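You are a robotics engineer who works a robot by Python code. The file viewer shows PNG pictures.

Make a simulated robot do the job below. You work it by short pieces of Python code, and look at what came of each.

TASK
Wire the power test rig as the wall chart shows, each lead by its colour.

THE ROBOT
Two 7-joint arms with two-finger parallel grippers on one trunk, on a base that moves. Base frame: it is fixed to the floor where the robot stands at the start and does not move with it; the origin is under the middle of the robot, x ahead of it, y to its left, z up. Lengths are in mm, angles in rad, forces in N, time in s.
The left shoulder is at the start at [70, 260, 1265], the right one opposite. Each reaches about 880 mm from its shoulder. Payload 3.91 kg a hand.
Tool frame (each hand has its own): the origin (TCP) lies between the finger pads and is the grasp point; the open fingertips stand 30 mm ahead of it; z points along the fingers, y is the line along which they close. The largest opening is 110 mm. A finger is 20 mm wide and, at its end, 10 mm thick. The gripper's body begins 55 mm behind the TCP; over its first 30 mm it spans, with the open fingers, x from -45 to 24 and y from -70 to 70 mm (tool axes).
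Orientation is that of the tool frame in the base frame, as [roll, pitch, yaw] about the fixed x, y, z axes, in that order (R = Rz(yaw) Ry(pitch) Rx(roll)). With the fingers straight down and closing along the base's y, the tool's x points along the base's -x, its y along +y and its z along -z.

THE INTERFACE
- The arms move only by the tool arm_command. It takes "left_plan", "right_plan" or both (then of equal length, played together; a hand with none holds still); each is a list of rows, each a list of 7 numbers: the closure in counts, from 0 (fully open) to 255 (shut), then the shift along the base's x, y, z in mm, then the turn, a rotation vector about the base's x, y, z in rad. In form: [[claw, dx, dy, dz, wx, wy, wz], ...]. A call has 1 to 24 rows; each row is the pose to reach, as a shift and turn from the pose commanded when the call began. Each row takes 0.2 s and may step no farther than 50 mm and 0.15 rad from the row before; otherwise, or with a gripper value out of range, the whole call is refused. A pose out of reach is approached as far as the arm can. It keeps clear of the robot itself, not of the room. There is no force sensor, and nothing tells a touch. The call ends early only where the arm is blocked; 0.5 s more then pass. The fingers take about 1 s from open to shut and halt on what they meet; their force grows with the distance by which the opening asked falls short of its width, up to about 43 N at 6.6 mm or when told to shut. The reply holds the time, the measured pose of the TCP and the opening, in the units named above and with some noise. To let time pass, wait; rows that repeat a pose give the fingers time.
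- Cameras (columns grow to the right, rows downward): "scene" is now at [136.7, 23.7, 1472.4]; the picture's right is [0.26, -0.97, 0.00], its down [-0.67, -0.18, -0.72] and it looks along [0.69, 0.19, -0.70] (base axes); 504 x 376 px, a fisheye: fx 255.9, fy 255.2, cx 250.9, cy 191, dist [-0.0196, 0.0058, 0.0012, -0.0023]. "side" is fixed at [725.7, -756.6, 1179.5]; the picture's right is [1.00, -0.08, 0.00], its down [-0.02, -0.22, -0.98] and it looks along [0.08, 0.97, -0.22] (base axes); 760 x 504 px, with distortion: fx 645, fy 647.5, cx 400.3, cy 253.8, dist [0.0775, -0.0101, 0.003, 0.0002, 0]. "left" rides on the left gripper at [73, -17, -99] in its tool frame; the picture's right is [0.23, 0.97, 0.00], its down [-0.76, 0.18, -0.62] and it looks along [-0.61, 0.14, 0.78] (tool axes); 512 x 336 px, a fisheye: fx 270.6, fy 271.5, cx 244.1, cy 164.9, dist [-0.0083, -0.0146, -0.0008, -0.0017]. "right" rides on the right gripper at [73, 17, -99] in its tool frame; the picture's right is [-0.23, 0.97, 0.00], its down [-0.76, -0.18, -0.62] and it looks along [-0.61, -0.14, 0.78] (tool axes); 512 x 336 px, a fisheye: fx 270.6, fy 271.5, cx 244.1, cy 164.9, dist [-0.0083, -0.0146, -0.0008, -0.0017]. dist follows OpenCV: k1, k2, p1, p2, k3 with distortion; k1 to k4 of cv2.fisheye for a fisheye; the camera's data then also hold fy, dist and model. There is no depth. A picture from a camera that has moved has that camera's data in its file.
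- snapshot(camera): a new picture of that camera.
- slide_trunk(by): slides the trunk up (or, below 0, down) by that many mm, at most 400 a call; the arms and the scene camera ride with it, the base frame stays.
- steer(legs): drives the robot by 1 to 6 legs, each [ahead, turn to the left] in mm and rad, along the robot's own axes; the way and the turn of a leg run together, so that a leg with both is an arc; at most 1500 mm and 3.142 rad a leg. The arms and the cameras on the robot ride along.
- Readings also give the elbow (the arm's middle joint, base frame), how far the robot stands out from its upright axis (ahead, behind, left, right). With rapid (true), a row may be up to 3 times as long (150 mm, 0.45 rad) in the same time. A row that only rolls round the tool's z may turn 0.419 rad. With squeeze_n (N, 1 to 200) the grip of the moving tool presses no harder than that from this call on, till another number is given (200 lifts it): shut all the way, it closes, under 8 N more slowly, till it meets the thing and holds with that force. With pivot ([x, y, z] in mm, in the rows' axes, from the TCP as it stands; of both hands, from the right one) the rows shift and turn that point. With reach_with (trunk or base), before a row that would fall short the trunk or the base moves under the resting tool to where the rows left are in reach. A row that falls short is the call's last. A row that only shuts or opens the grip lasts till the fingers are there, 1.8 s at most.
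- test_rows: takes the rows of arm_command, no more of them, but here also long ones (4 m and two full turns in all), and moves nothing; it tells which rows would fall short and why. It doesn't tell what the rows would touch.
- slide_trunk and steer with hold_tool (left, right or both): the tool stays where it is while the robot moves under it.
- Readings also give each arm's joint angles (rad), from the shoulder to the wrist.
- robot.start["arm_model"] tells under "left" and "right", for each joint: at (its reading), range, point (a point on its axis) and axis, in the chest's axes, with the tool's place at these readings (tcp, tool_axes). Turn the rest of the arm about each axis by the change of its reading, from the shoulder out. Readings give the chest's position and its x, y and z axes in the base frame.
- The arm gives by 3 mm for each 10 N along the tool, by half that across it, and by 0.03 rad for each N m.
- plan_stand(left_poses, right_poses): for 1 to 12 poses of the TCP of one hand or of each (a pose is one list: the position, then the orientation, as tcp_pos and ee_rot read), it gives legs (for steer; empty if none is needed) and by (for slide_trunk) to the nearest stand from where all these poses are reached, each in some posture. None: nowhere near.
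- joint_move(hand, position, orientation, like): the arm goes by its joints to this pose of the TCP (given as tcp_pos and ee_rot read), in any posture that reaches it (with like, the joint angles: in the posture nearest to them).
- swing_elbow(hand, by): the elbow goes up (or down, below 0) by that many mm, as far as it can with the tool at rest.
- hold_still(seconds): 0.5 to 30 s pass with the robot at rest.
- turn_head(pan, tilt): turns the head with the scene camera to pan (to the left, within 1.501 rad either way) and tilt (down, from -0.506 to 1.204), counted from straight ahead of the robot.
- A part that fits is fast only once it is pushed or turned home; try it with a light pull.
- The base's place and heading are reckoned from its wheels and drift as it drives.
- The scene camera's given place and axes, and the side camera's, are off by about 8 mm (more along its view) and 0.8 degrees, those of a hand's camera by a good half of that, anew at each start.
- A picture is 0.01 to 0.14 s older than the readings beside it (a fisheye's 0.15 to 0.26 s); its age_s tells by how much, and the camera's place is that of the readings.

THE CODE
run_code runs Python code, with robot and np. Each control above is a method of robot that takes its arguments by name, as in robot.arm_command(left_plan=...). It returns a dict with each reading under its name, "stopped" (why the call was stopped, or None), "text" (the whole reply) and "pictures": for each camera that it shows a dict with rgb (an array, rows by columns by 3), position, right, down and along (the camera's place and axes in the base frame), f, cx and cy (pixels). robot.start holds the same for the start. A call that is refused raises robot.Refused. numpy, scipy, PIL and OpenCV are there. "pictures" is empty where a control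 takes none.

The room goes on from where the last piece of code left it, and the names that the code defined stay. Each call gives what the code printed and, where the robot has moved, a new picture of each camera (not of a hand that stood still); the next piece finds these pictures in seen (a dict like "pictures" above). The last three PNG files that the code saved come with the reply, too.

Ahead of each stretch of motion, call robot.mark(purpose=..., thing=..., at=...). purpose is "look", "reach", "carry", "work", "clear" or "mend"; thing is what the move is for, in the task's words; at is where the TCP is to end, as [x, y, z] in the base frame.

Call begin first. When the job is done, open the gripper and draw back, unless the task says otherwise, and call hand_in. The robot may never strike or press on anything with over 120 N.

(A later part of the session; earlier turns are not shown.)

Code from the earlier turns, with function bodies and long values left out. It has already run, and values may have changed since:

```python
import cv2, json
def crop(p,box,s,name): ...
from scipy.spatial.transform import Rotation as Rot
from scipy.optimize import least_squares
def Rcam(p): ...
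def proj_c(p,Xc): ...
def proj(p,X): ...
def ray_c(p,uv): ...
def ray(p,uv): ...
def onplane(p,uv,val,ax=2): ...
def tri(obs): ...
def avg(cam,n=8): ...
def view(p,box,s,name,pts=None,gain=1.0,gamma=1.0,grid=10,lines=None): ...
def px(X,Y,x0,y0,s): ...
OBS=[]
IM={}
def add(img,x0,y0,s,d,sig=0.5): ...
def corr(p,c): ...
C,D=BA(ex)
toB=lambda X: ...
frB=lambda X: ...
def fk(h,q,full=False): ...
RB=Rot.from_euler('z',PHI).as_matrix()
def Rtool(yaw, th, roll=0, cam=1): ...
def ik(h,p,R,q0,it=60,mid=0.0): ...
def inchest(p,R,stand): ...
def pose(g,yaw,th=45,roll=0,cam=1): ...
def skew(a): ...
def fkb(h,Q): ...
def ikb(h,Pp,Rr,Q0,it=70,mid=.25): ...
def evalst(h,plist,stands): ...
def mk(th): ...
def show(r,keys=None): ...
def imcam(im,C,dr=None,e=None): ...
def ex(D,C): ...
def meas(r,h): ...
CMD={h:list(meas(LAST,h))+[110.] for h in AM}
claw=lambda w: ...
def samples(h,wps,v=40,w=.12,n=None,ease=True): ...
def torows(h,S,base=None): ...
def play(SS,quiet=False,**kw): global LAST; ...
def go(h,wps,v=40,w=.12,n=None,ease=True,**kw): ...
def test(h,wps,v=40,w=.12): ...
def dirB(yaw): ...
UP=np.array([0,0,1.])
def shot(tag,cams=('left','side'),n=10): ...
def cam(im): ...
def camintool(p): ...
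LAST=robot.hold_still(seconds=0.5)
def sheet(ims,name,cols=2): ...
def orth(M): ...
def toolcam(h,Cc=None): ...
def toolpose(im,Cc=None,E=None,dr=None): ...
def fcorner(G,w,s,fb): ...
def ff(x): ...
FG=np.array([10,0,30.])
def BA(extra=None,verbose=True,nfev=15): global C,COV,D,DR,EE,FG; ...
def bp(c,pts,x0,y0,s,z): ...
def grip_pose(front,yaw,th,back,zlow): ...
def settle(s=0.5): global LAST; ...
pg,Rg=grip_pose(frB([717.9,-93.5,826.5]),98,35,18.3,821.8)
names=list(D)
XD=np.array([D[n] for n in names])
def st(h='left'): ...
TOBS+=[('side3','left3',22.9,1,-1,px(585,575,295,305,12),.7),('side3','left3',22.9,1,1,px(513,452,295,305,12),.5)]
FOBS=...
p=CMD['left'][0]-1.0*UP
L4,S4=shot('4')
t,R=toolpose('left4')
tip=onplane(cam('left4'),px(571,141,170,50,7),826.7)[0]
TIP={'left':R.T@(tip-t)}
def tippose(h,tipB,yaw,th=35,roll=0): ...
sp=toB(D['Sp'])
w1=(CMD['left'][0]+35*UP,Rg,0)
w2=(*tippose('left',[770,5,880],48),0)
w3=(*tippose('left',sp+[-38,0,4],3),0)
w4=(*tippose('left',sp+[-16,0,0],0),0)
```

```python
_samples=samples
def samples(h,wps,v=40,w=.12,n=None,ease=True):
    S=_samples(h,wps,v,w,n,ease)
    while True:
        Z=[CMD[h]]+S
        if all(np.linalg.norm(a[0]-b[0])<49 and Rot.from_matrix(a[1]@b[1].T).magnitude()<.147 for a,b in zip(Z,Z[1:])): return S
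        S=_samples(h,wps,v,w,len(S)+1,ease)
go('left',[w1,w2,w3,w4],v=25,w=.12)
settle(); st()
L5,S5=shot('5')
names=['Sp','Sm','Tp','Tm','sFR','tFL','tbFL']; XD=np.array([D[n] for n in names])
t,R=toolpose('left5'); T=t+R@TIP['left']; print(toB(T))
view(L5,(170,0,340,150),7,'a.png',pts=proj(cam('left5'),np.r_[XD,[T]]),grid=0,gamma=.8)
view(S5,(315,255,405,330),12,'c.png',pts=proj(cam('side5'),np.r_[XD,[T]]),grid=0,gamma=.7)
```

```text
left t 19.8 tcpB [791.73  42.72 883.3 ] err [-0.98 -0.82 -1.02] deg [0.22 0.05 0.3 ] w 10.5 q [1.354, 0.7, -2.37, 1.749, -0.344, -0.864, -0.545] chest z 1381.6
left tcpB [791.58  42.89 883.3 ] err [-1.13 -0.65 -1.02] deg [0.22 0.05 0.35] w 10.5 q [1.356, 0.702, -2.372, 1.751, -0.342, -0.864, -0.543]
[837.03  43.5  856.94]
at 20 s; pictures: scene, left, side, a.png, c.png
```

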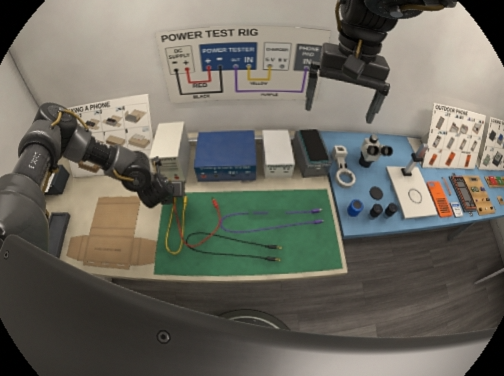

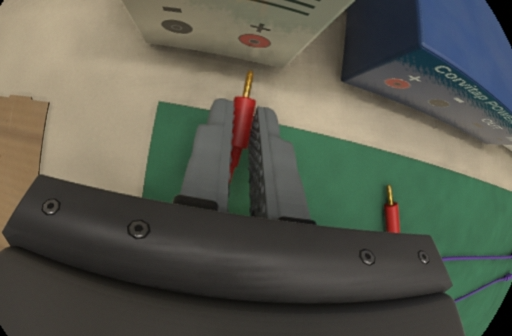

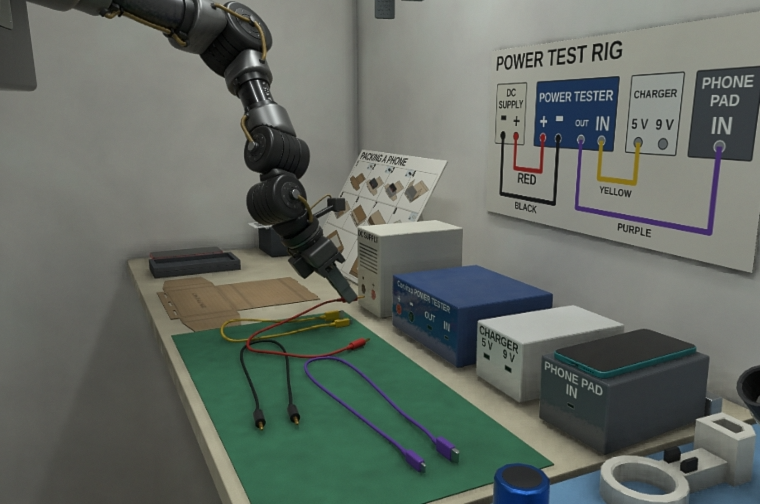

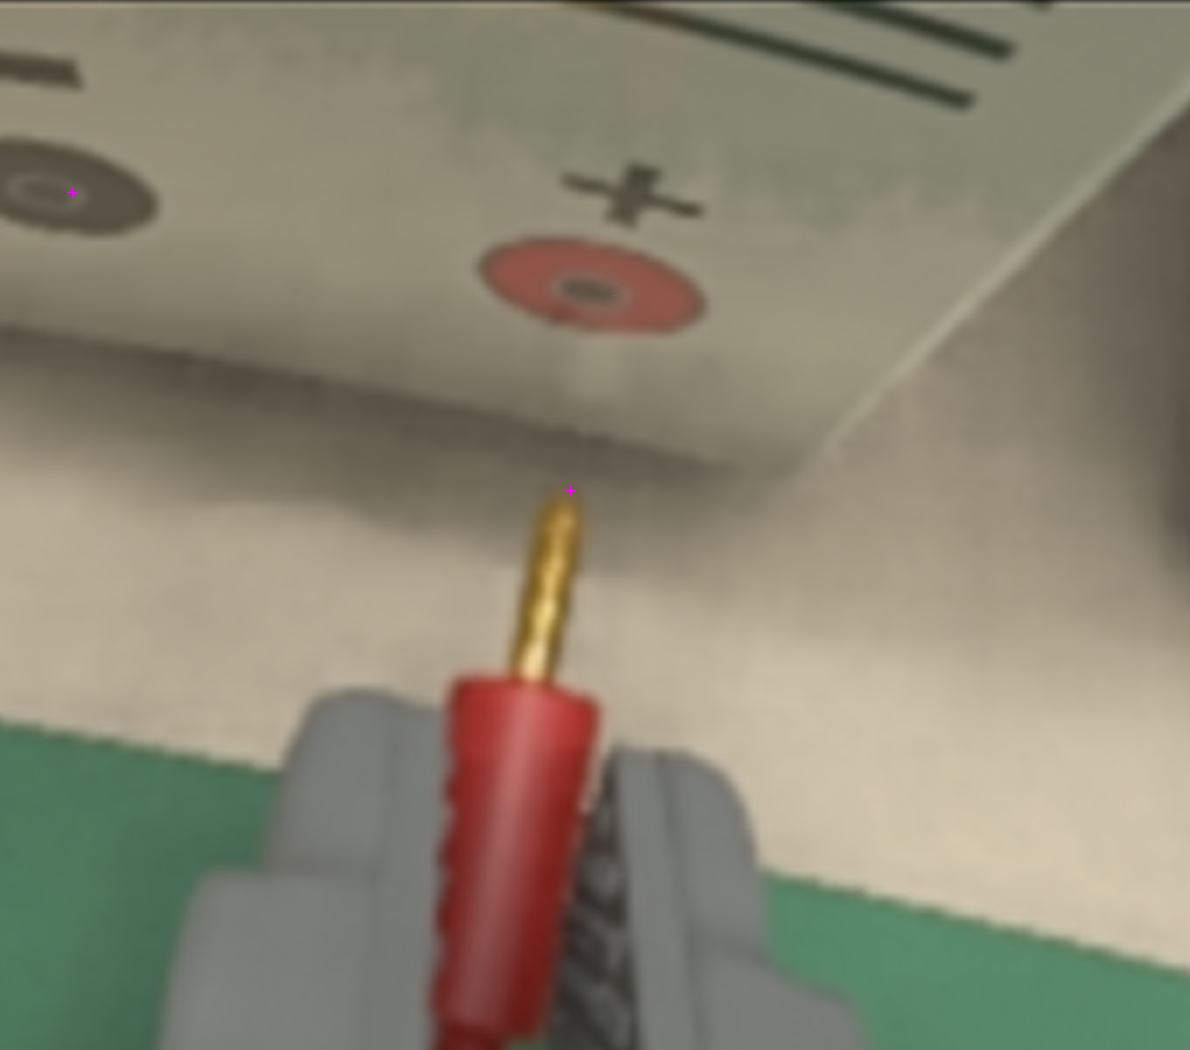

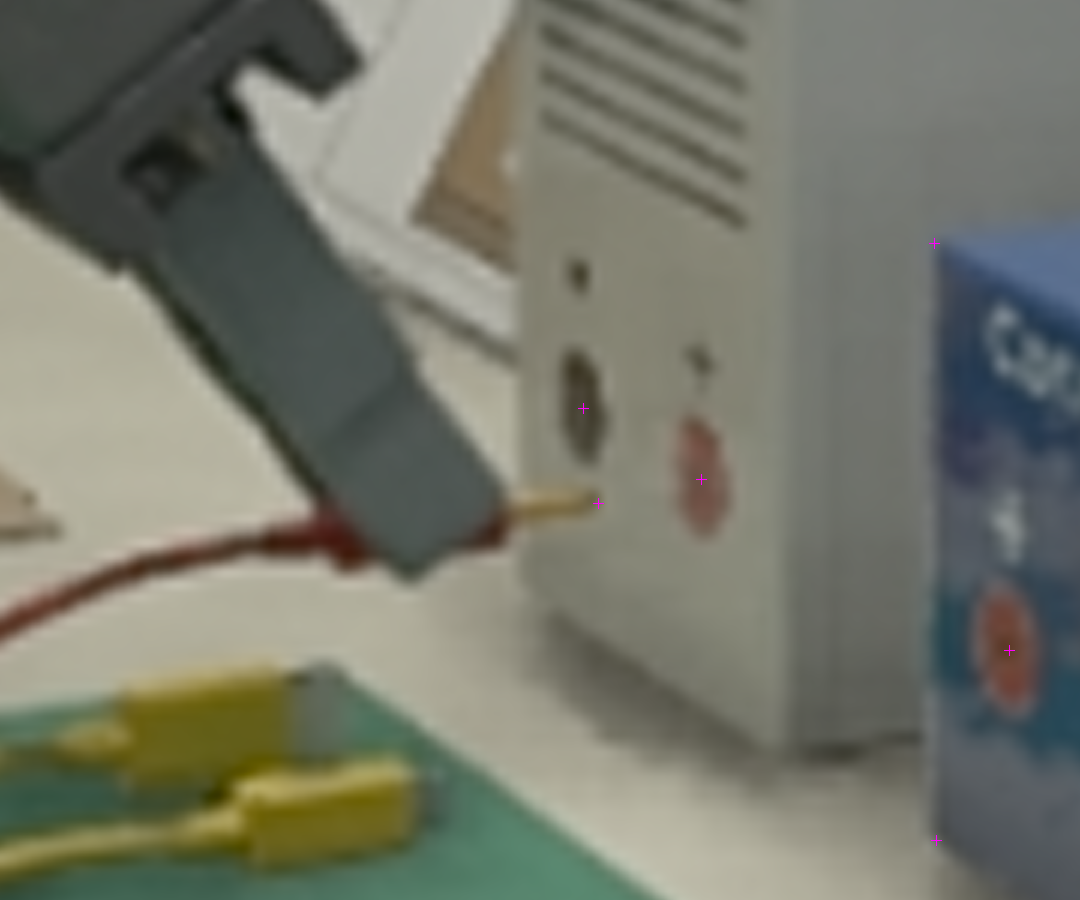

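```python
def samp(p,uv):
    uv=np.asarray(uv,np.float32); return cv2.remap(p['rgbf'].astype(np.float32),uv[...,0],uv[...,1],cv2.INTER_CUBIC)
def rect(im,c0,ax1,ax2,r1,r2,res=.1):
    # picture resampled on a plane through c0 (base), columns along ax1, rows along ax2
    a=np.arange(-r1,r1+1e-6,res); b=np.arange(-r2,r2+1e-6,res); A,B=np.meshgrid(a,b)
    X=c0+A[...,None]*ax1+B[...,None]*ax2
    uv=proj(cam(im),X.reshape(-1,3)).reshape(*A.shape,2); return samp(IM[im][1],uv),A,B
ll_=RB[:,1]
def ringfit(im,name,r0=9.0,verbose=True,skip=None):
    # centre of a round socket collar: radial edge fit in the face plane
    c0=D[name].copy()
    for it in range(4):
        ang=np.linspace(0,2*np.pi,72,endpoint=False); rs=np.arange(r0-3.5,r0+3.5,.1)
        dirs=np.cos(ang)[:,None]*(-ll_)+np.sin(ang)[:,None]*UP
        X=c0+dirs[:,None,:]*rs[None,:,None]; I=samp(IM[im][1],proj(cam(im),X.reshape(-1,3)).reshape(72,-1,2))
        G=np.linalg.norm(np.gradient(cv2.GaussianBlur(I,(7,1),0),axis=1),axis=2); w=G**4; re=(w*rs).sum(1)/w.sum(1)
        A=np.c_[np.cos(ang),np.sin(ang),np.ones(72),np.cos(2*ang),np.sin(2*ang)]
        s=least_squares(lambda x:A@x-re,[0,0,r0,0,0],loss='cauchy',f_scale=.2); c0=c0+s.x[0]*(-ll_)+s.x[1]*UP
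    uv=proj(cam(im),c0)[0]
    if verbose: print(im,name,'uv',uv,'shift l,z',toB(c0-D[name])[1:],'r',s.x[2:],'res',np.median(np.abs(s.fun)).round(2))
    return uv
def setobs(im,name,uv,sig):
    OBS[:]=[o for o in OBS if not(o[0]==im and o[1]==name)]; OBS.append((im,name,np.array(uv,float),sig))
for im,n in [('left5','Sp'),('left5','Sm'),('left5','Tp'),('left3','Sp'),('left3','Tp'),('left3','Tm'),('left2','Sp'),('left2','Tp'),('left2','Tm'),('side0','Sp'),('side0','Sm'),('side0','Tp'),('side0','Tm')]:
    ringfit(im,n,8.5)
view(L5,(330,10,500,150),7,'a.png',pts=proj(cam('left5'),XD),grid=0,gamma=.7)
view(S5,(335,280,385,310),26,'c.png',pts=proj(cam('side5'),np.r_[XD,[T]]),grid=0,gamma=.9,gain=1.4)
view(L5,(140,0,300,130),8,'b.png',grid=0,gamma=.7)
```

```text
left5 Sp uv [254.07  40.66] shift l,z [2.14 0.26] r [9.09 0.01 0.05] res 0.05
left5 Sm uv [176.43  26.46] shift l,z [1.97 0.13] r [8.96 0.01 0.  ] res 0.06
left5 Tp uv [396.92  83.21] shift l,z [ 2.08 -0.6 ] r [ 9.16 -0.17 -0.29] res 0.12
left3 Sp uv [468.32  11.17] shift l,z [-0.06  0.04] r [9.05 0.07 0.05] res 0.06
left3 Tp uv [469.48 123.4 ] shift l,z [-0.06  0.12] r [ 8.96  0.08 -0.02] res 0.07
left3 Tm uv [457.19 188.5 ] shift l,z [0.04 0.06] r [ 8.29  0.09 -0.01] res 0.09
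left2 Sp uv [423.79   7.21] shift l,z [0.25 0.29] r [ 9.24  0.25 -0.1 ] res 0.11
left2 Tp uv [423.17  99.84] shift l,z [-0.06  0.23] r [ 9.15 -0.12  0.12] res 0.1
left2 Tm uv [415.72 151.14] shift l,z [0.04 0.18] r [ 8.25  0.04 -0.06] res 0.14
side0 Sp uv [372.9  294.26] shift l,z [0.33 0.36] r [9.5  0.68 0.18] res 0.29
side0 Sm uv [362.95 288.46] shift l,z [ 1.03 -0.  ] r [ 8.8  -0.09 -0.  ] res 0.25
side0 Tp uv [398.63 308.99] shift l,z [ 0.03 -0.43] r [8.89 0.29 0.61] res 0.24
side0 Tm uv [410.78 316.4 ] shift l,z [ 1.14 -0.83] r [ 7.99 -0.26  0.25] res 0.25
at 20 s; pictures: a.png, c.png, b.png
```

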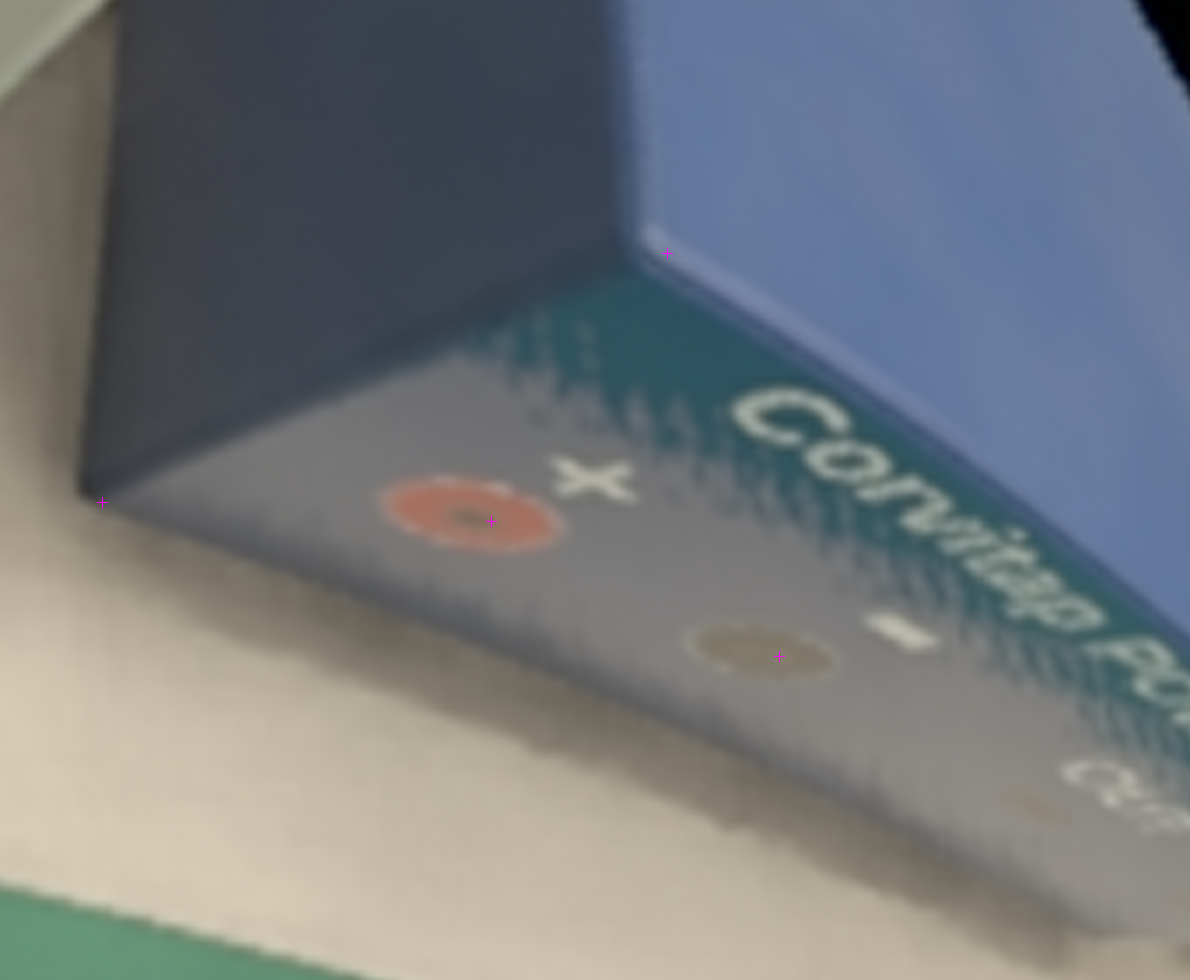

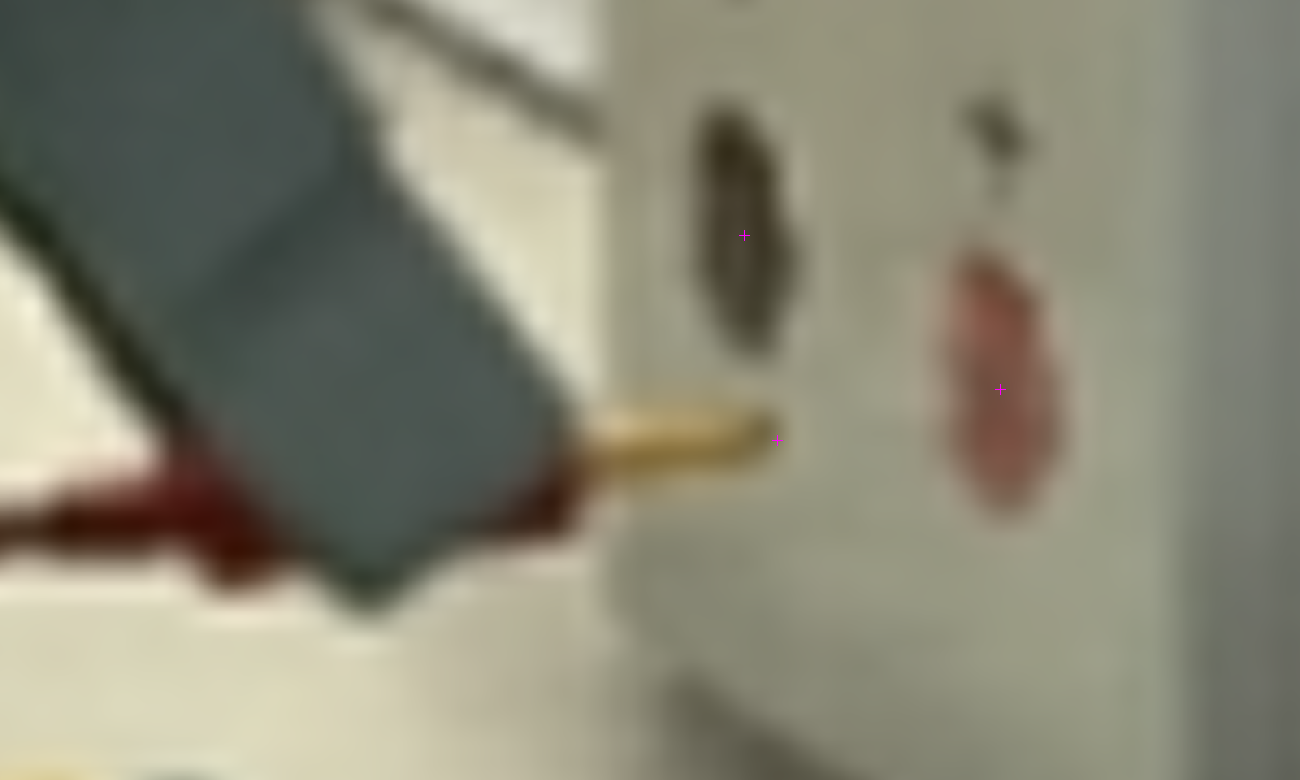

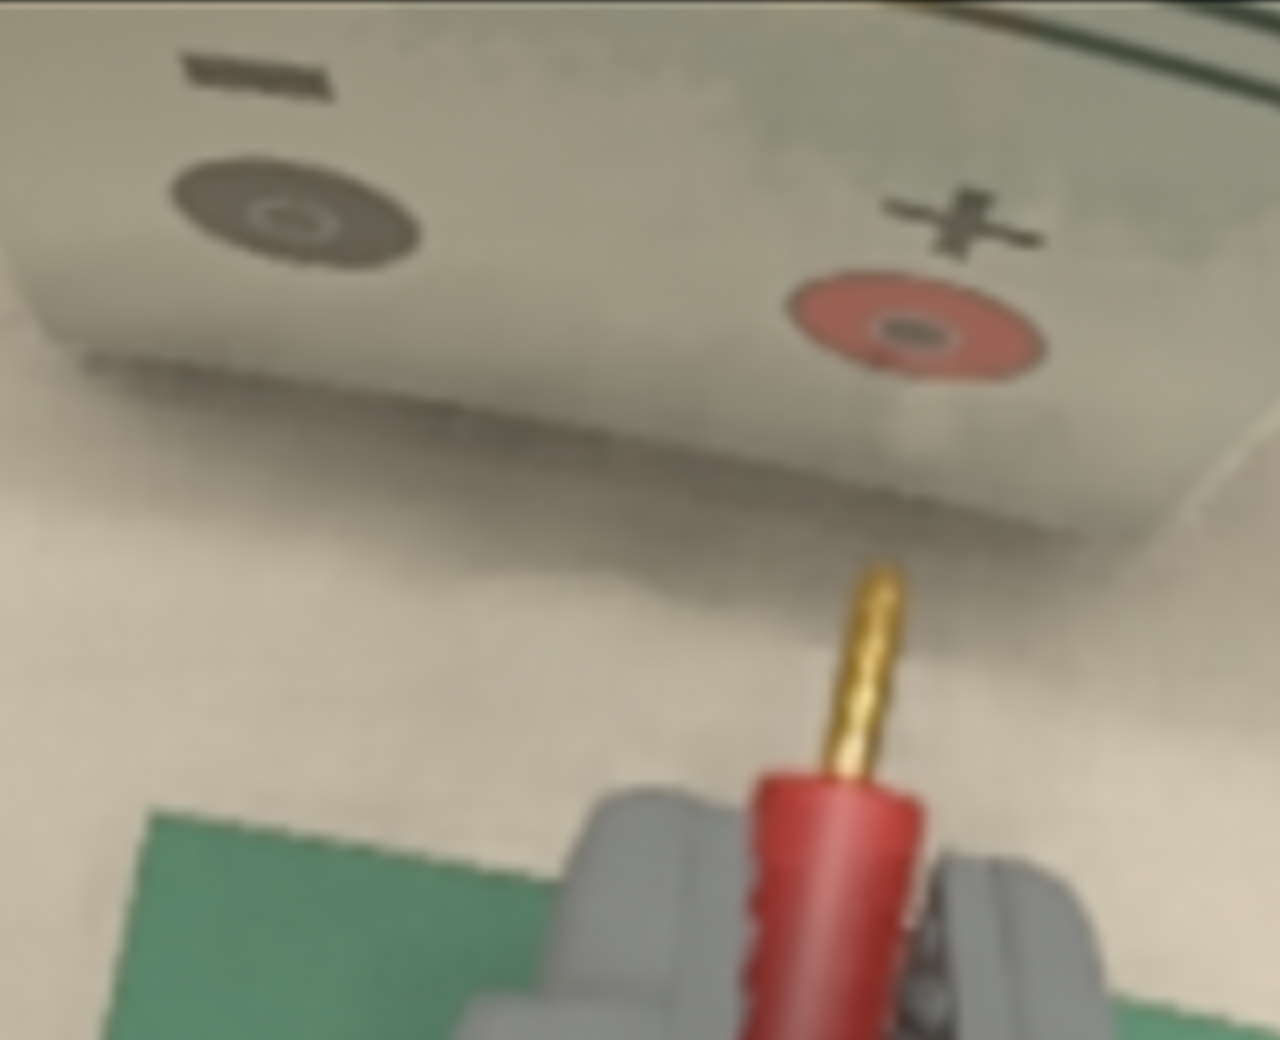

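```python
for im,n in [('left5','Sp'),('left5','Sm'),('left5','Tp'),('left3','Sp'),('left3','Tp'),('left3','Tm'),('left2','Sp'),('left2','Tp'),('left2','Tm')]:
    setobs(im,n,ringfit(im,n,8.5,False),.15)
setobs('side0','Sp',px(1000,387,335,280,26),.2); setobs('side0','Sm',px(741,230,335,280,26),.2)
add('left5',330,10,7,dict(Tm=(762,652),tFL=(640,250),tbFL=(86,496)),.6)
add('left5',140,0,8,dict(mFL=(149,812)),.3)
add('left5',140,0,8,dict(tip5=(889,562)),.4); add('side5',335,280,26,dict(tip5=(783,428)),.3)
TOBS+=[('side5','left5',10.5+2*9,1,-1,px(368,620,335,280,26),1.0)]
BA(ex)
for im in ('left2','left3','left5'):
    t,R=toolpose(im); print(im,EE[im][:3],np.degrees(EE[im][3:]),'tool',toB(t),'read',toB(IM[im][1]['tcp'][0]),'cmd',toB(IM[im][1]['cmd'][0]),np.degrees(toB(Rot.from_matrix(R@IM[im][1]['cmd'][1].T).as_rotvec())))
for n in ['tip5','Sp','Sm','Tp','Tm','OUT','TIN','mFL']: print(n,toB(D[n]))
t,R=toolpose('left5'); print(R.T@(D['tip5']-t),TIP)
def invert(im,uv,p0,yaw=0):
    # point of a picture's ray in the vertical plane through p0 along yaw
    c=cam(im); r=ray(c,uv)[0]; nrm=dirB(yaw+90); return c['position']+r*((p0-c['position'])@nrm)/(r@nrm)
for uv in [(783,428),(590,455),(60,517)]: print(toB(invert('side5',px(*uv,335,280,26),D['tip5'])))
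print(bp(cam('left5'),[(889,562),(848,775),(756,778),(926,803)],140,0,8,D['tip5'][2]))
```

```text
side [ 6.35 -0.98  1.44] [ 0.24 -0.08 -0.2 ] +- [2.03 1.89 2.35] [0.09 0.11 0.12]
scene [ 2.36 -2.32  1.53] [ 0.18  0.63 -0.34] +- [3.08 3.05 1.91] [0.21 0.21 0.13]
left [1.02 2.35 7.61] [0.09 0.14 0.19] +- [0.3  0.75 0.93] [0.12 0.11 0.08]
right [-0.32  1.45 10.95] [-0.15  0.06  0.29] +- [0.38 0.76 0.93] [0.14 0.13 0.09]
drift [ 0.87 -0.21] 0.12685041216898502 finger [ 9.68  0.75 29.45] [0.08 0.11 1.08] rms 0.4265132318980023 [('right0', 'sBR', array([-2.1,  1.3]))]
left2 [ 0.56 -0.74  0.89] [-0.06 -0.06  0.04] tool [ 715.55 -135.15  908.49] read [ 714.73 -135.39  908.2 ] cmd [ 714.52 -134.72  909.07] [ 0.05  0.26 -0.04]
left3 [-0.15  0.22  1.07] [ 0.03  0.03 -0.02] tool [ 721.82 -120.84  852.27] read [ 721.09 -120.6   854.1 ] cmd [ 721.67 -120.36  851.34] [ 0.17 -0.   -0.01]
left5 [ 1.07  0.34 -0.16] [-0.02  0.11 -0.05] tool [791.89  42.21 882.96] read [791.58  42.89 883.3 ] cmd [792.71  43.54 884.32] [ 0.25 -0.11  0.36]
tip5 [836.83  42.46 857.58]
Sp [854.1   43.91 857.99]
Sm [853.87  87.83 858.1 ]
Tp [857.05 -53.17 857.99]
Tm [857.28 -97.29 858.02]
OUT [ 856.81 -158.18  858.02]
TIN [ 856.71 -206.38  857.97]
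mFL [815.63  95.94 818.46]
[22.16  0.14 46.61] {'left': array([22.06,  0.42, 46.9 ])}
[837.05  42.46 857.62]
[822.67  42.46 857.57]
[784.05  42.46 858.29]
[[836.79  42.48 857.58]
 [821.61  42.38 857.58]
 [820.11  48.32 857.58]
 [820.88  36.9  857.58]]
at 20 s; pictures: none, as the robot has not moved
```

```python
TIP['left']=R.T@(D['tip5']-t)
def nudge(h,dB,n=None,rot=None,wd=None,pivot=None,**kw):
    p,R,_=CMD[h]; p=p+frB(dB)
    if rot is not None:
        dR=Rot.from_rotvec(frB(np.radians(rot))).as_matrix(); pv=R@TIP[h]; p=p+pv-dR@pv; R=dR@R
    return go(h,[(p,R,wd)],n=n or max(1,int(np.ceil(np.linalg.norm(dB)/5))),**kw)
def register(im,obs,sp=1.2,sa=.002):
    # small pose change of one hand picture, from map points seen in it
    h,p=IM[im]; X=np.array([D[n] for n in obs]); uv=np.array([obs[n][0] for n in obs]); sg=np.array([obs[n][1] for n in obs])[:,None]
    f=lambda e:np.r_[((proj(corr(p,C[h]+e),X)-uv)/sg).ravel(),e/[sp,sp,sp,sa,sa,sa]]
    s=least_squares(f,np.zeros(6),x_scale='jac'); EE[im]=s.x
    print(im,'reg',s.x[:3],np.degrees(s.x[3:]),'res',(s.fun[:-6].reshape(-1,2)*sg).round(2).tolist())
def tipnow(im):
    t,R=toolpose(im); return t+R@TIP[IM[im][0]]
nudge('left',[15,1.45,0.4],n=3,rot=[0,0,-.3]); settle(); st()
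L6,S6=shot('6')
EE['left6']=EE['left5'].copy()
register('left6',{n:(ringfit('left6',n,8.7),.15) for n in ['Sp','Sm','Tp']})
T=tipnow('left6'); print('tip-socket',toB(T-D['Sp']))
view(L6,(205,30,305,120),11,'a.png',pts=proj(cam('left6'),[T,D['Sp']]),grid=0,gamma=.8)
view(S6,(340,280,390,310),22,'c.png',pts=proj(cam('side6'),[T,D['Sp']]),grid=0,gamma=.9,gain=1.4)
```

```text
left t 21.5 tcpB [807.02  45.77 884.6 ] err [-0.7   0.54 -0.12] deg [ 0.26 -0.07  0.17] w 10.5 q [1.321, 0.738, -2.279, 1.709, -0.358, -0.826, -0.628] chest z 1378.1
left tcpB [807.    45.45 884.4 ] err [-0.72  0.23 -0.32] deg [ 0.17 -0.07  0.11] w 10.5 q [1.321, 0.738, -2.279, 1.709, -0.358, -0.826, -0.627]
left6 Sp uv [252.89  66.8 ] shift l,z [-2.05  0.94] r [9.22 0.   0.02] res 0.14
left6 Sm uv [172.87  52.49] shift l,z [-1.96  0.9 ] r [8.99 0.05 0.03] res 0.08
left6 Tp uv [397.86 105.28] shift l,z [-2.37  0.93] r [ 9.46 -0.26 -0.46] res 0.17
left6 reg [-0.76 -0.14  0.75] [ 0.    0.01 -0.07] res [[-0.02, 0.01], [0.01, 0.02], [0.01, -0.04]]
tip-socket [-1.67  0.76 -0.81]
at 22 s; pictures: scene, left, side, a.png, c.png
```

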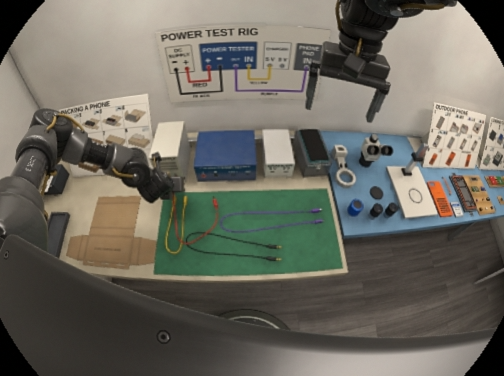

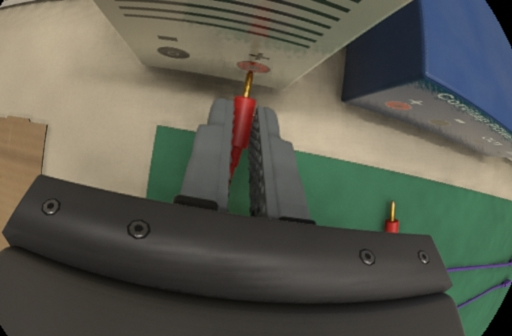

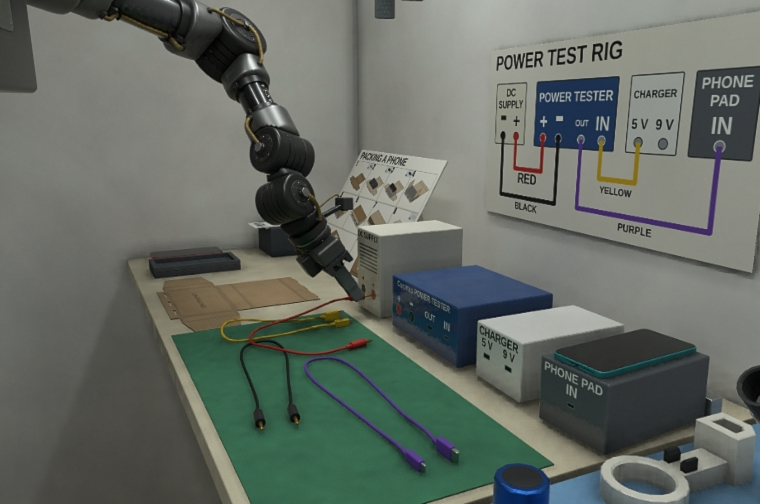

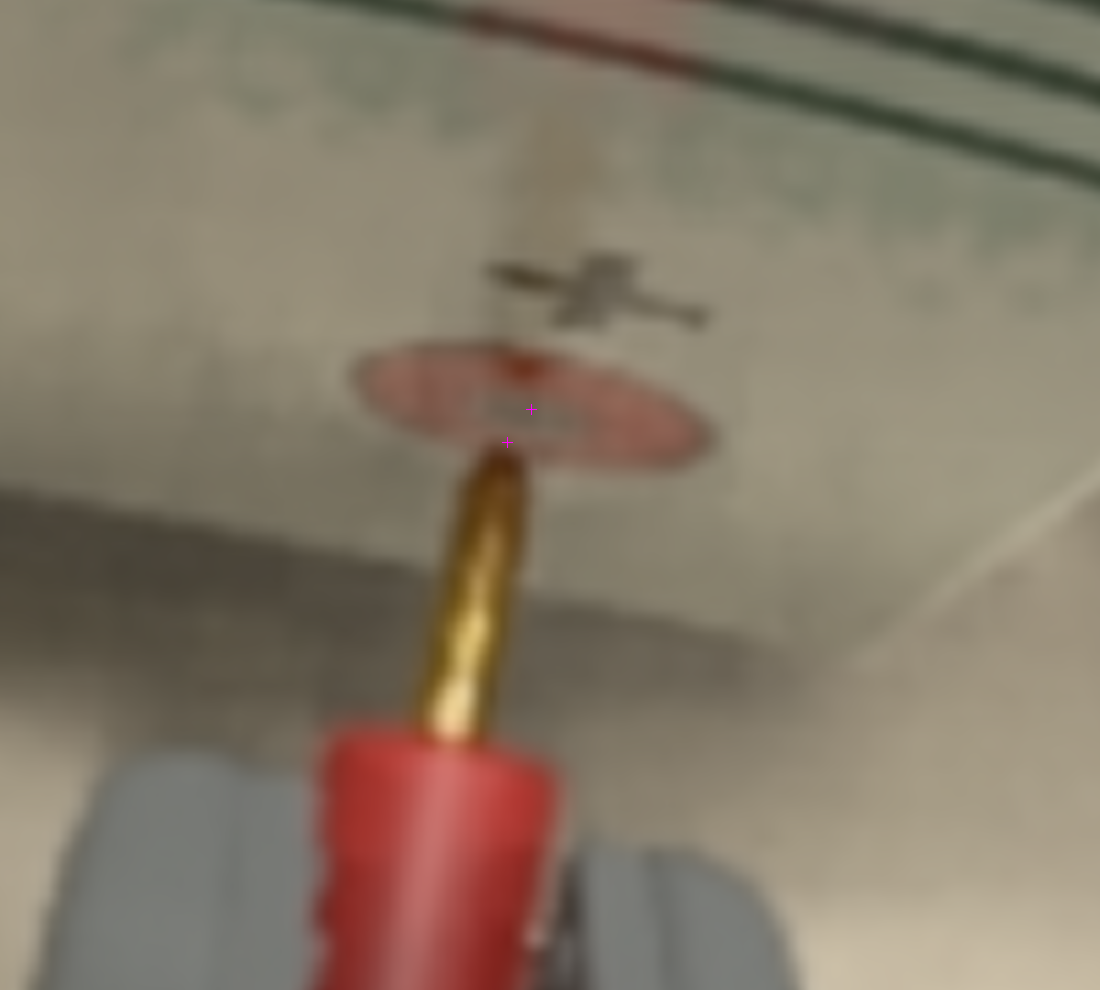

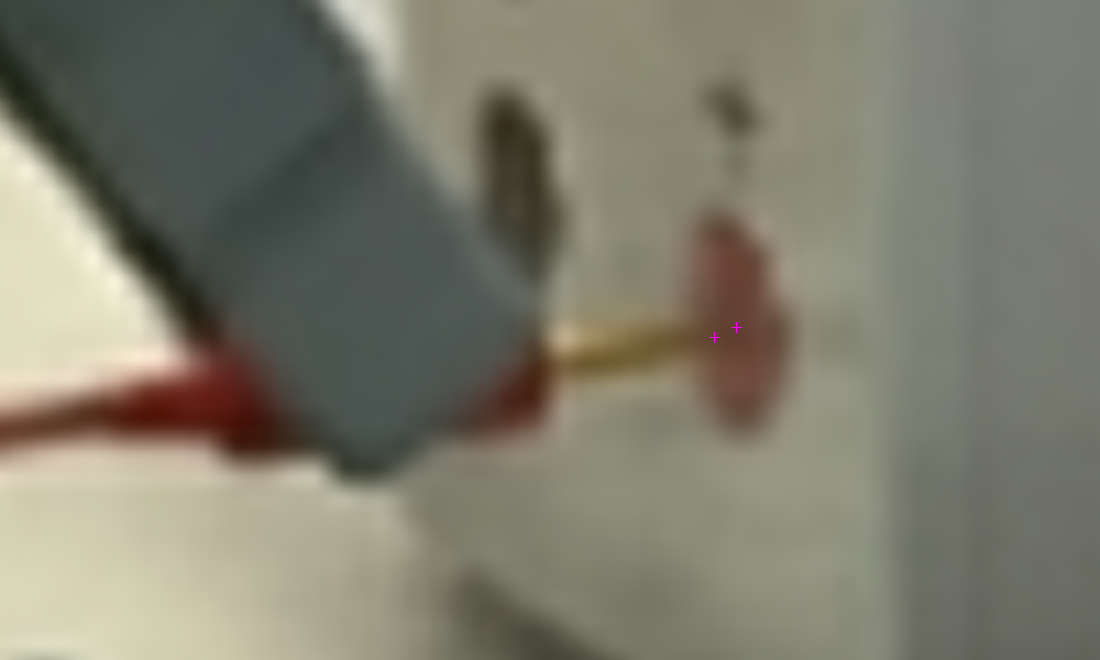

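```python
robot.mark(purpose='work',thing='red lead, first plug, into DC supply +',at=(CMD['left'][0]+frB([18,-.6,.6])).tolist())
p,R,_=CMD['left']
play({'left':[(p+frB(d),R,0) for d in ([.6,-.6,.6],[2,-.6,.6],[4,-.6,.6],[6,-.6,.6])]}); settle(); st()
L7,S7=shot('7')
register('left7',{n:(ringfit('left7',n,8.7),.15) for n in ['Sp','Sm','Tp']})
T=tipnow('left7'); print('tip-socket',toB(T-D['Sp']))
view(L7,(205,30,305,120),11,'a.png',pts=proj(cam('left7'),[T,D['Sp']]),grid=0,gamma=.8)
view(S7,(340,280,390,310),22,'c.png',pts=proj(cam('side7'),[T,D['Sp']]),grid=0,gamma=.9,gain=1.4)
```

```text
left t 23.2 tcpB [812.86  44.47 885.2 ] err [-0.85 -0.16 -0.12] deg [ 0.17 -0.07  0.11] w 10.5 q [1.251, 0.78, -2.136, 1.693, -0.4, -0.826, -0.71] chest z 1378.1
left tcpB [812.86  44.47 885.2 ] err [-0.85 -0.16 -0.12] deg [ 0.17 -0.07 -0.01] w 10.5 q [1.253, 0.78, -2.138, 1.693, -0.4, -0.826, -0.71]
left7 Sp uv [249.25  77.4 ] shift l,z [-1.53 -0.52] r [9.1  0.17 0.13] res 0.25
left7 Sm uv [169.08  63.17] shift l,z [-0.9 -0.1] r [ 9.12  0.04 -0.  ] res 0.12
left7 Tp uv [395.74 113.72] shift l,z [-2.99 -0.11] r [ 8.97 -0.   -0.32] res 0.17
left7 reg [-1.22 -0.92  1.64] [ 0.02 -0.06 -0.03] res [[0.05, -0.1], [-0.02, 0.08], [-0.05, 0.02]]
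tip-socket [ 4.42 -0.   -0.12]
at 24 s; pictures: scene, left, side, a.png, c.png
```

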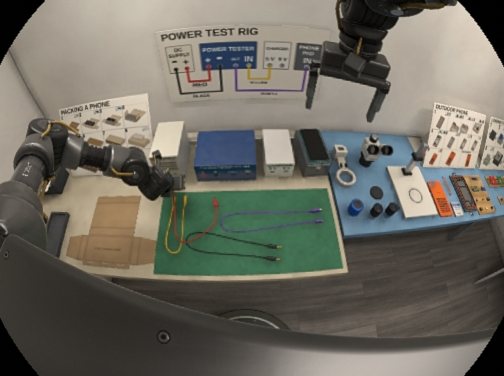

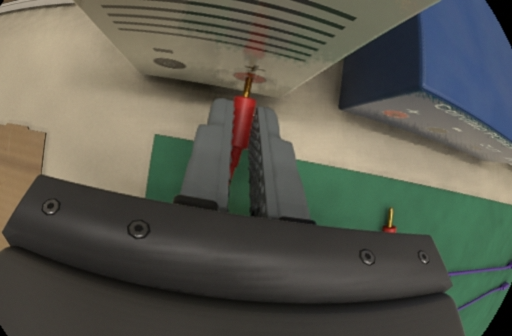

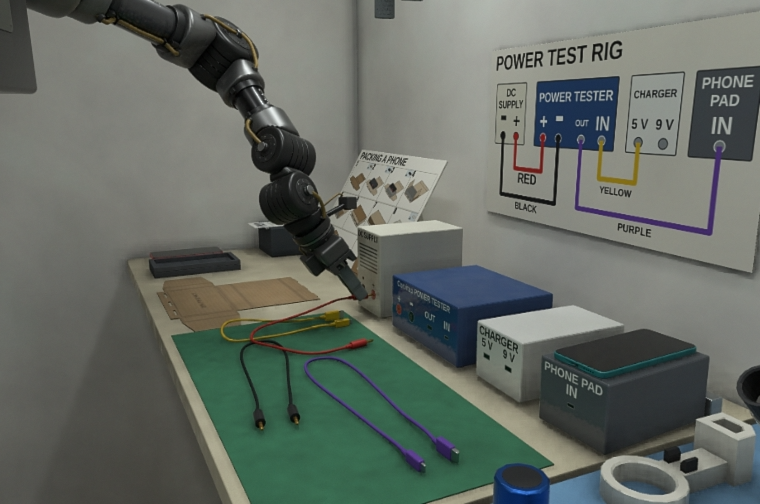

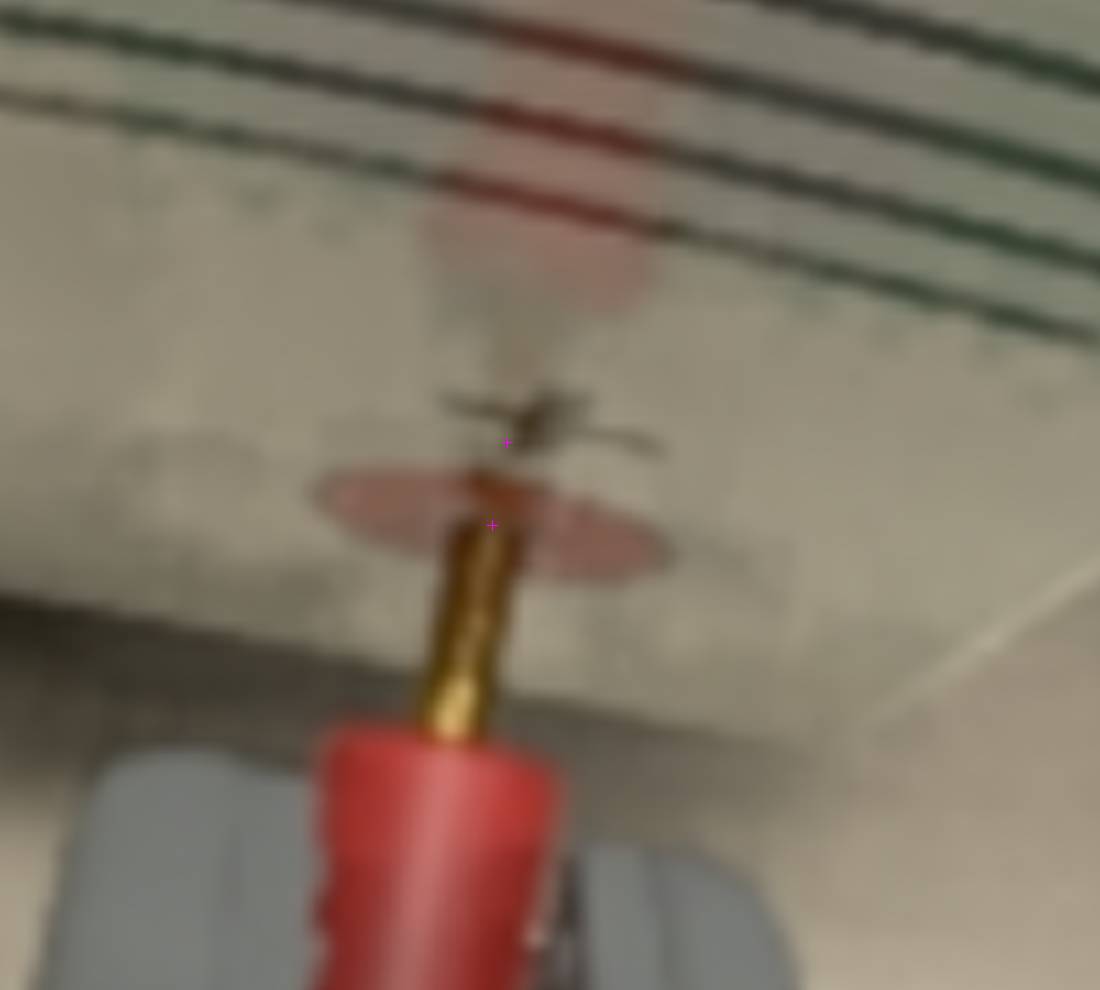

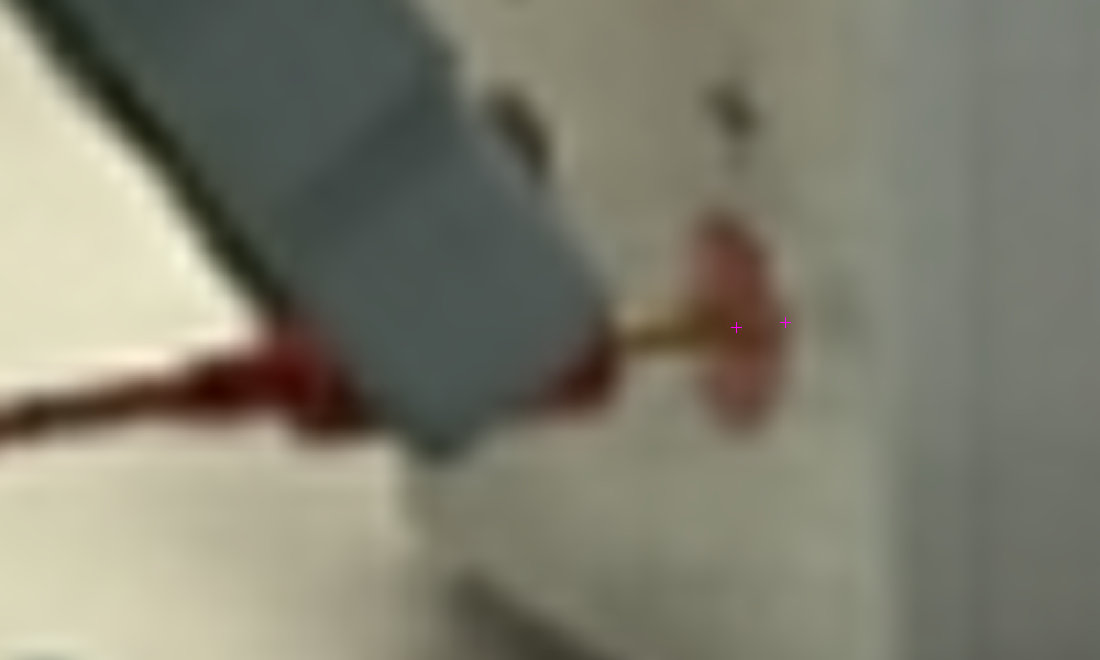

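```python
nudge('left',[14,0,0],n=5); settle(); st()
L8,S8=shot('8')
EE['left8']=np.zeros(6)
T=tipnow('left8'); print('tip-socket',toB(T-D['Sp']))
view(L8,(150,40,320,140),7,'a.png',pts=proj(cam('left8'),[T,D['Sp'],D['Sm']]),grid=0,gamma=.8)
view(S8,(340,280,390,310),22,'c.png',pts=proj(cam('side8'),[T,D['Sp']]),grid=0,gamma=.9,gain=1.4)
```

```text
left t 25.1 tcpB [823.5   45.41 886.  ] err [-4.21  0.79  0.68] deg [0.36 0.45 0.12] w 10.5 q [1.257, 0.768, -2.126, 1.653, -0.417, -0.785, -0.71] chest z 1377.9
left tcpB [823.6   45.37 886.  ] err [-4.12  0.75  0.68] deg [0.36 0.45 0.12] w 10.5 q [1.257, 0.768, -2.126, 1.651, -0.417, -0.785, -0.71]
tip-socket [15.43 -0.28  1.49]
at 26 s; pictures: scene, left, side, a.png, c.png
```

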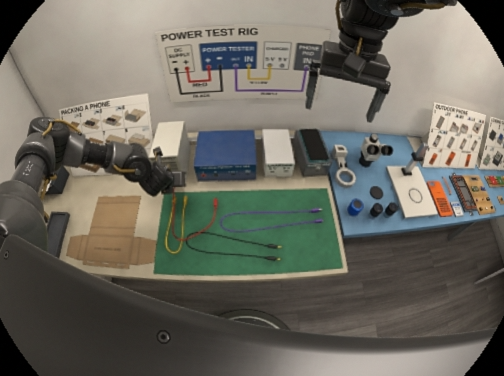

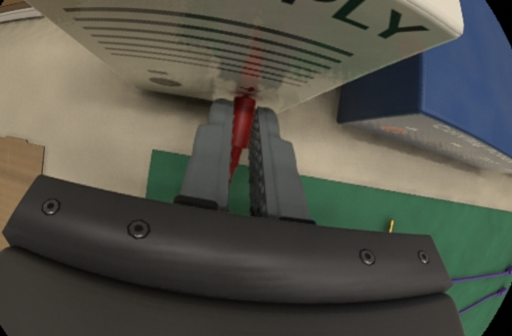

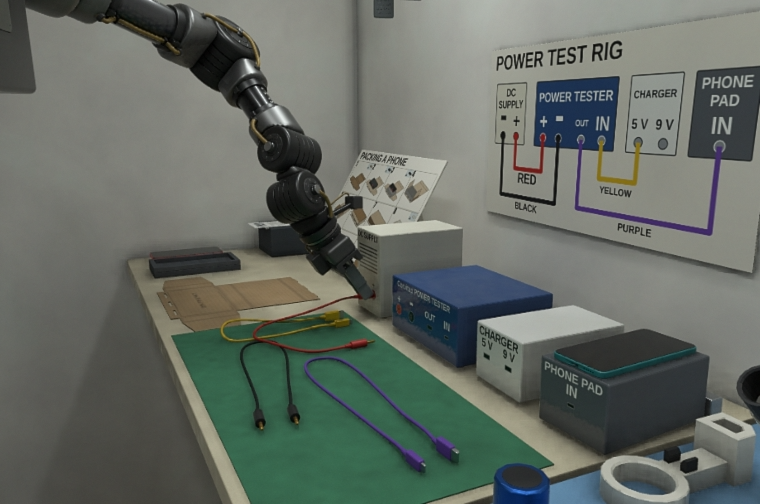

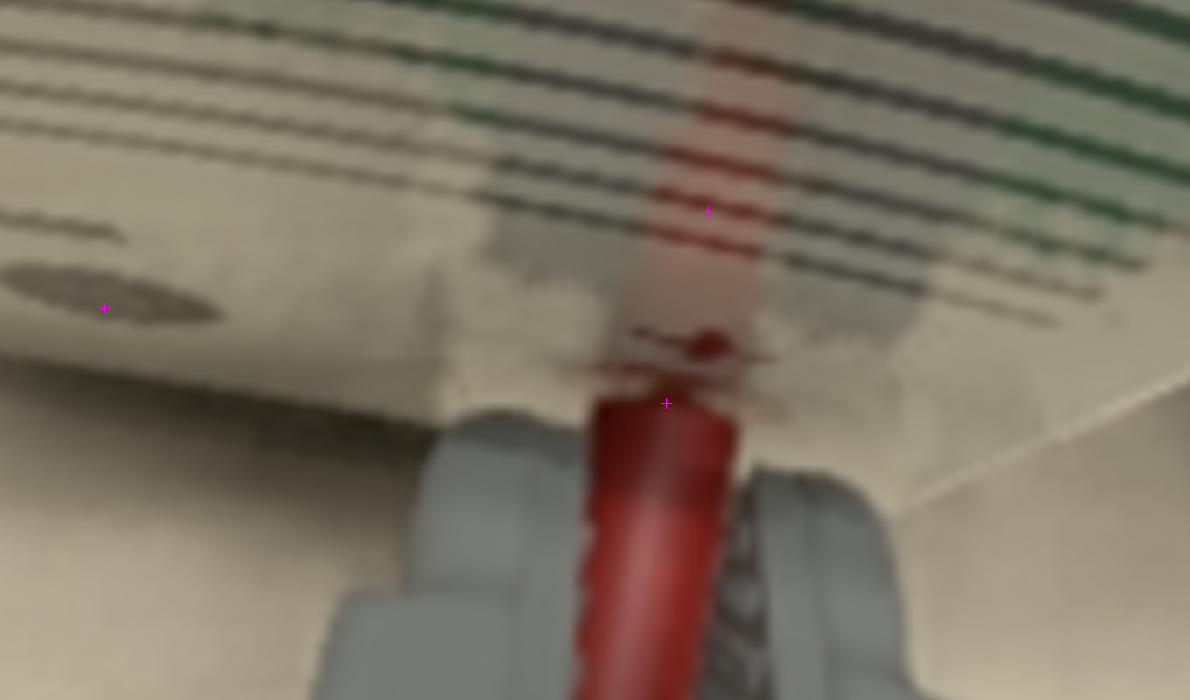

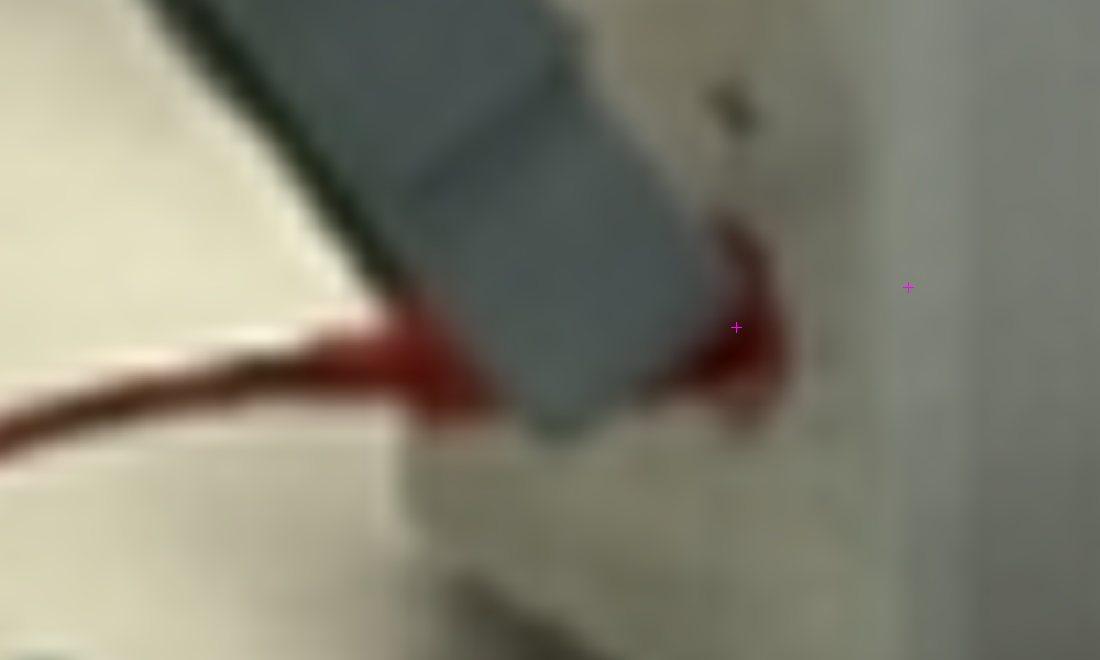

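```python
register('left8',{'Sm':(ringfit('left8','Sm',8.7),.15)}); print(toB(tipnow('left8')-D['Sp']))
nudge('left',[2.5,0,0],n=2); settle(); st()
L9,S9=shot('9')
register('left9',{'Sm':(ringfit('left9','Sm',8.7),.15)})
T=tipnow('left9'); print('tip-socket',toB(T-D['Sp']))
sheet([view(L8,(220,75,275,120),14,None,pts=proj(cam('left8'),[D['Sp']]),grid=0,gamma=.7),view(L9,(220,75,275,120),14,None,pts=proj(cam('left9'),[D['Sp']]),grid=0,gamma=.7)],'a.png')
sheet([view(S8,(350,280,385,310),22,None,grid=0,gamma=.9,gain=1.4),view(S9,(350,280,385,310),22,None,grid=0,gamma=.9,gain=1.4)],'c.png')
```

```text
left8 Sm uv [164.69  81.8 ] shift l,z [-0.9   4.83] r [ 8.78 -0.    0.09] res 0.16
left8 reg [-0.11  0.86  0.25] [-0.02 -0.   -0.01] res [[-0.0, 0.01]]
[14.5  -0.36  1.28]
left t 26.4 tcpB [823.35  43.97 885.7 ] err [-6.87 -0.66  0.38] deg [0.41 0.45 0.15] w 10.5 q [1.257, 0.766, -2.124, 1.646, -0.421, -0.784, -0.709] chest z 1378.0
left tcpB [823.35  43.97 885.7 ] err [-6.87 -0.66  0.38] deg [0.41 0.45 0.15] w 10.5 q [1.257, 0.766, -2.124, 1.646, -0.421, -0.784, -0.71]
left9 Sm uv [164.19  84.56] shift l,z [-1.41  5.93] r [8.78 0.02 0.04] res 0.14
left9 reg [-0.38  0.97  0.19] [-0.02 -0.01 -0.01] res [[-0.0, 0.01]]
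tip-socket [16.11 -0.3   1.38]
at 27 s; pictures: scene, side, a.png, c.png
```

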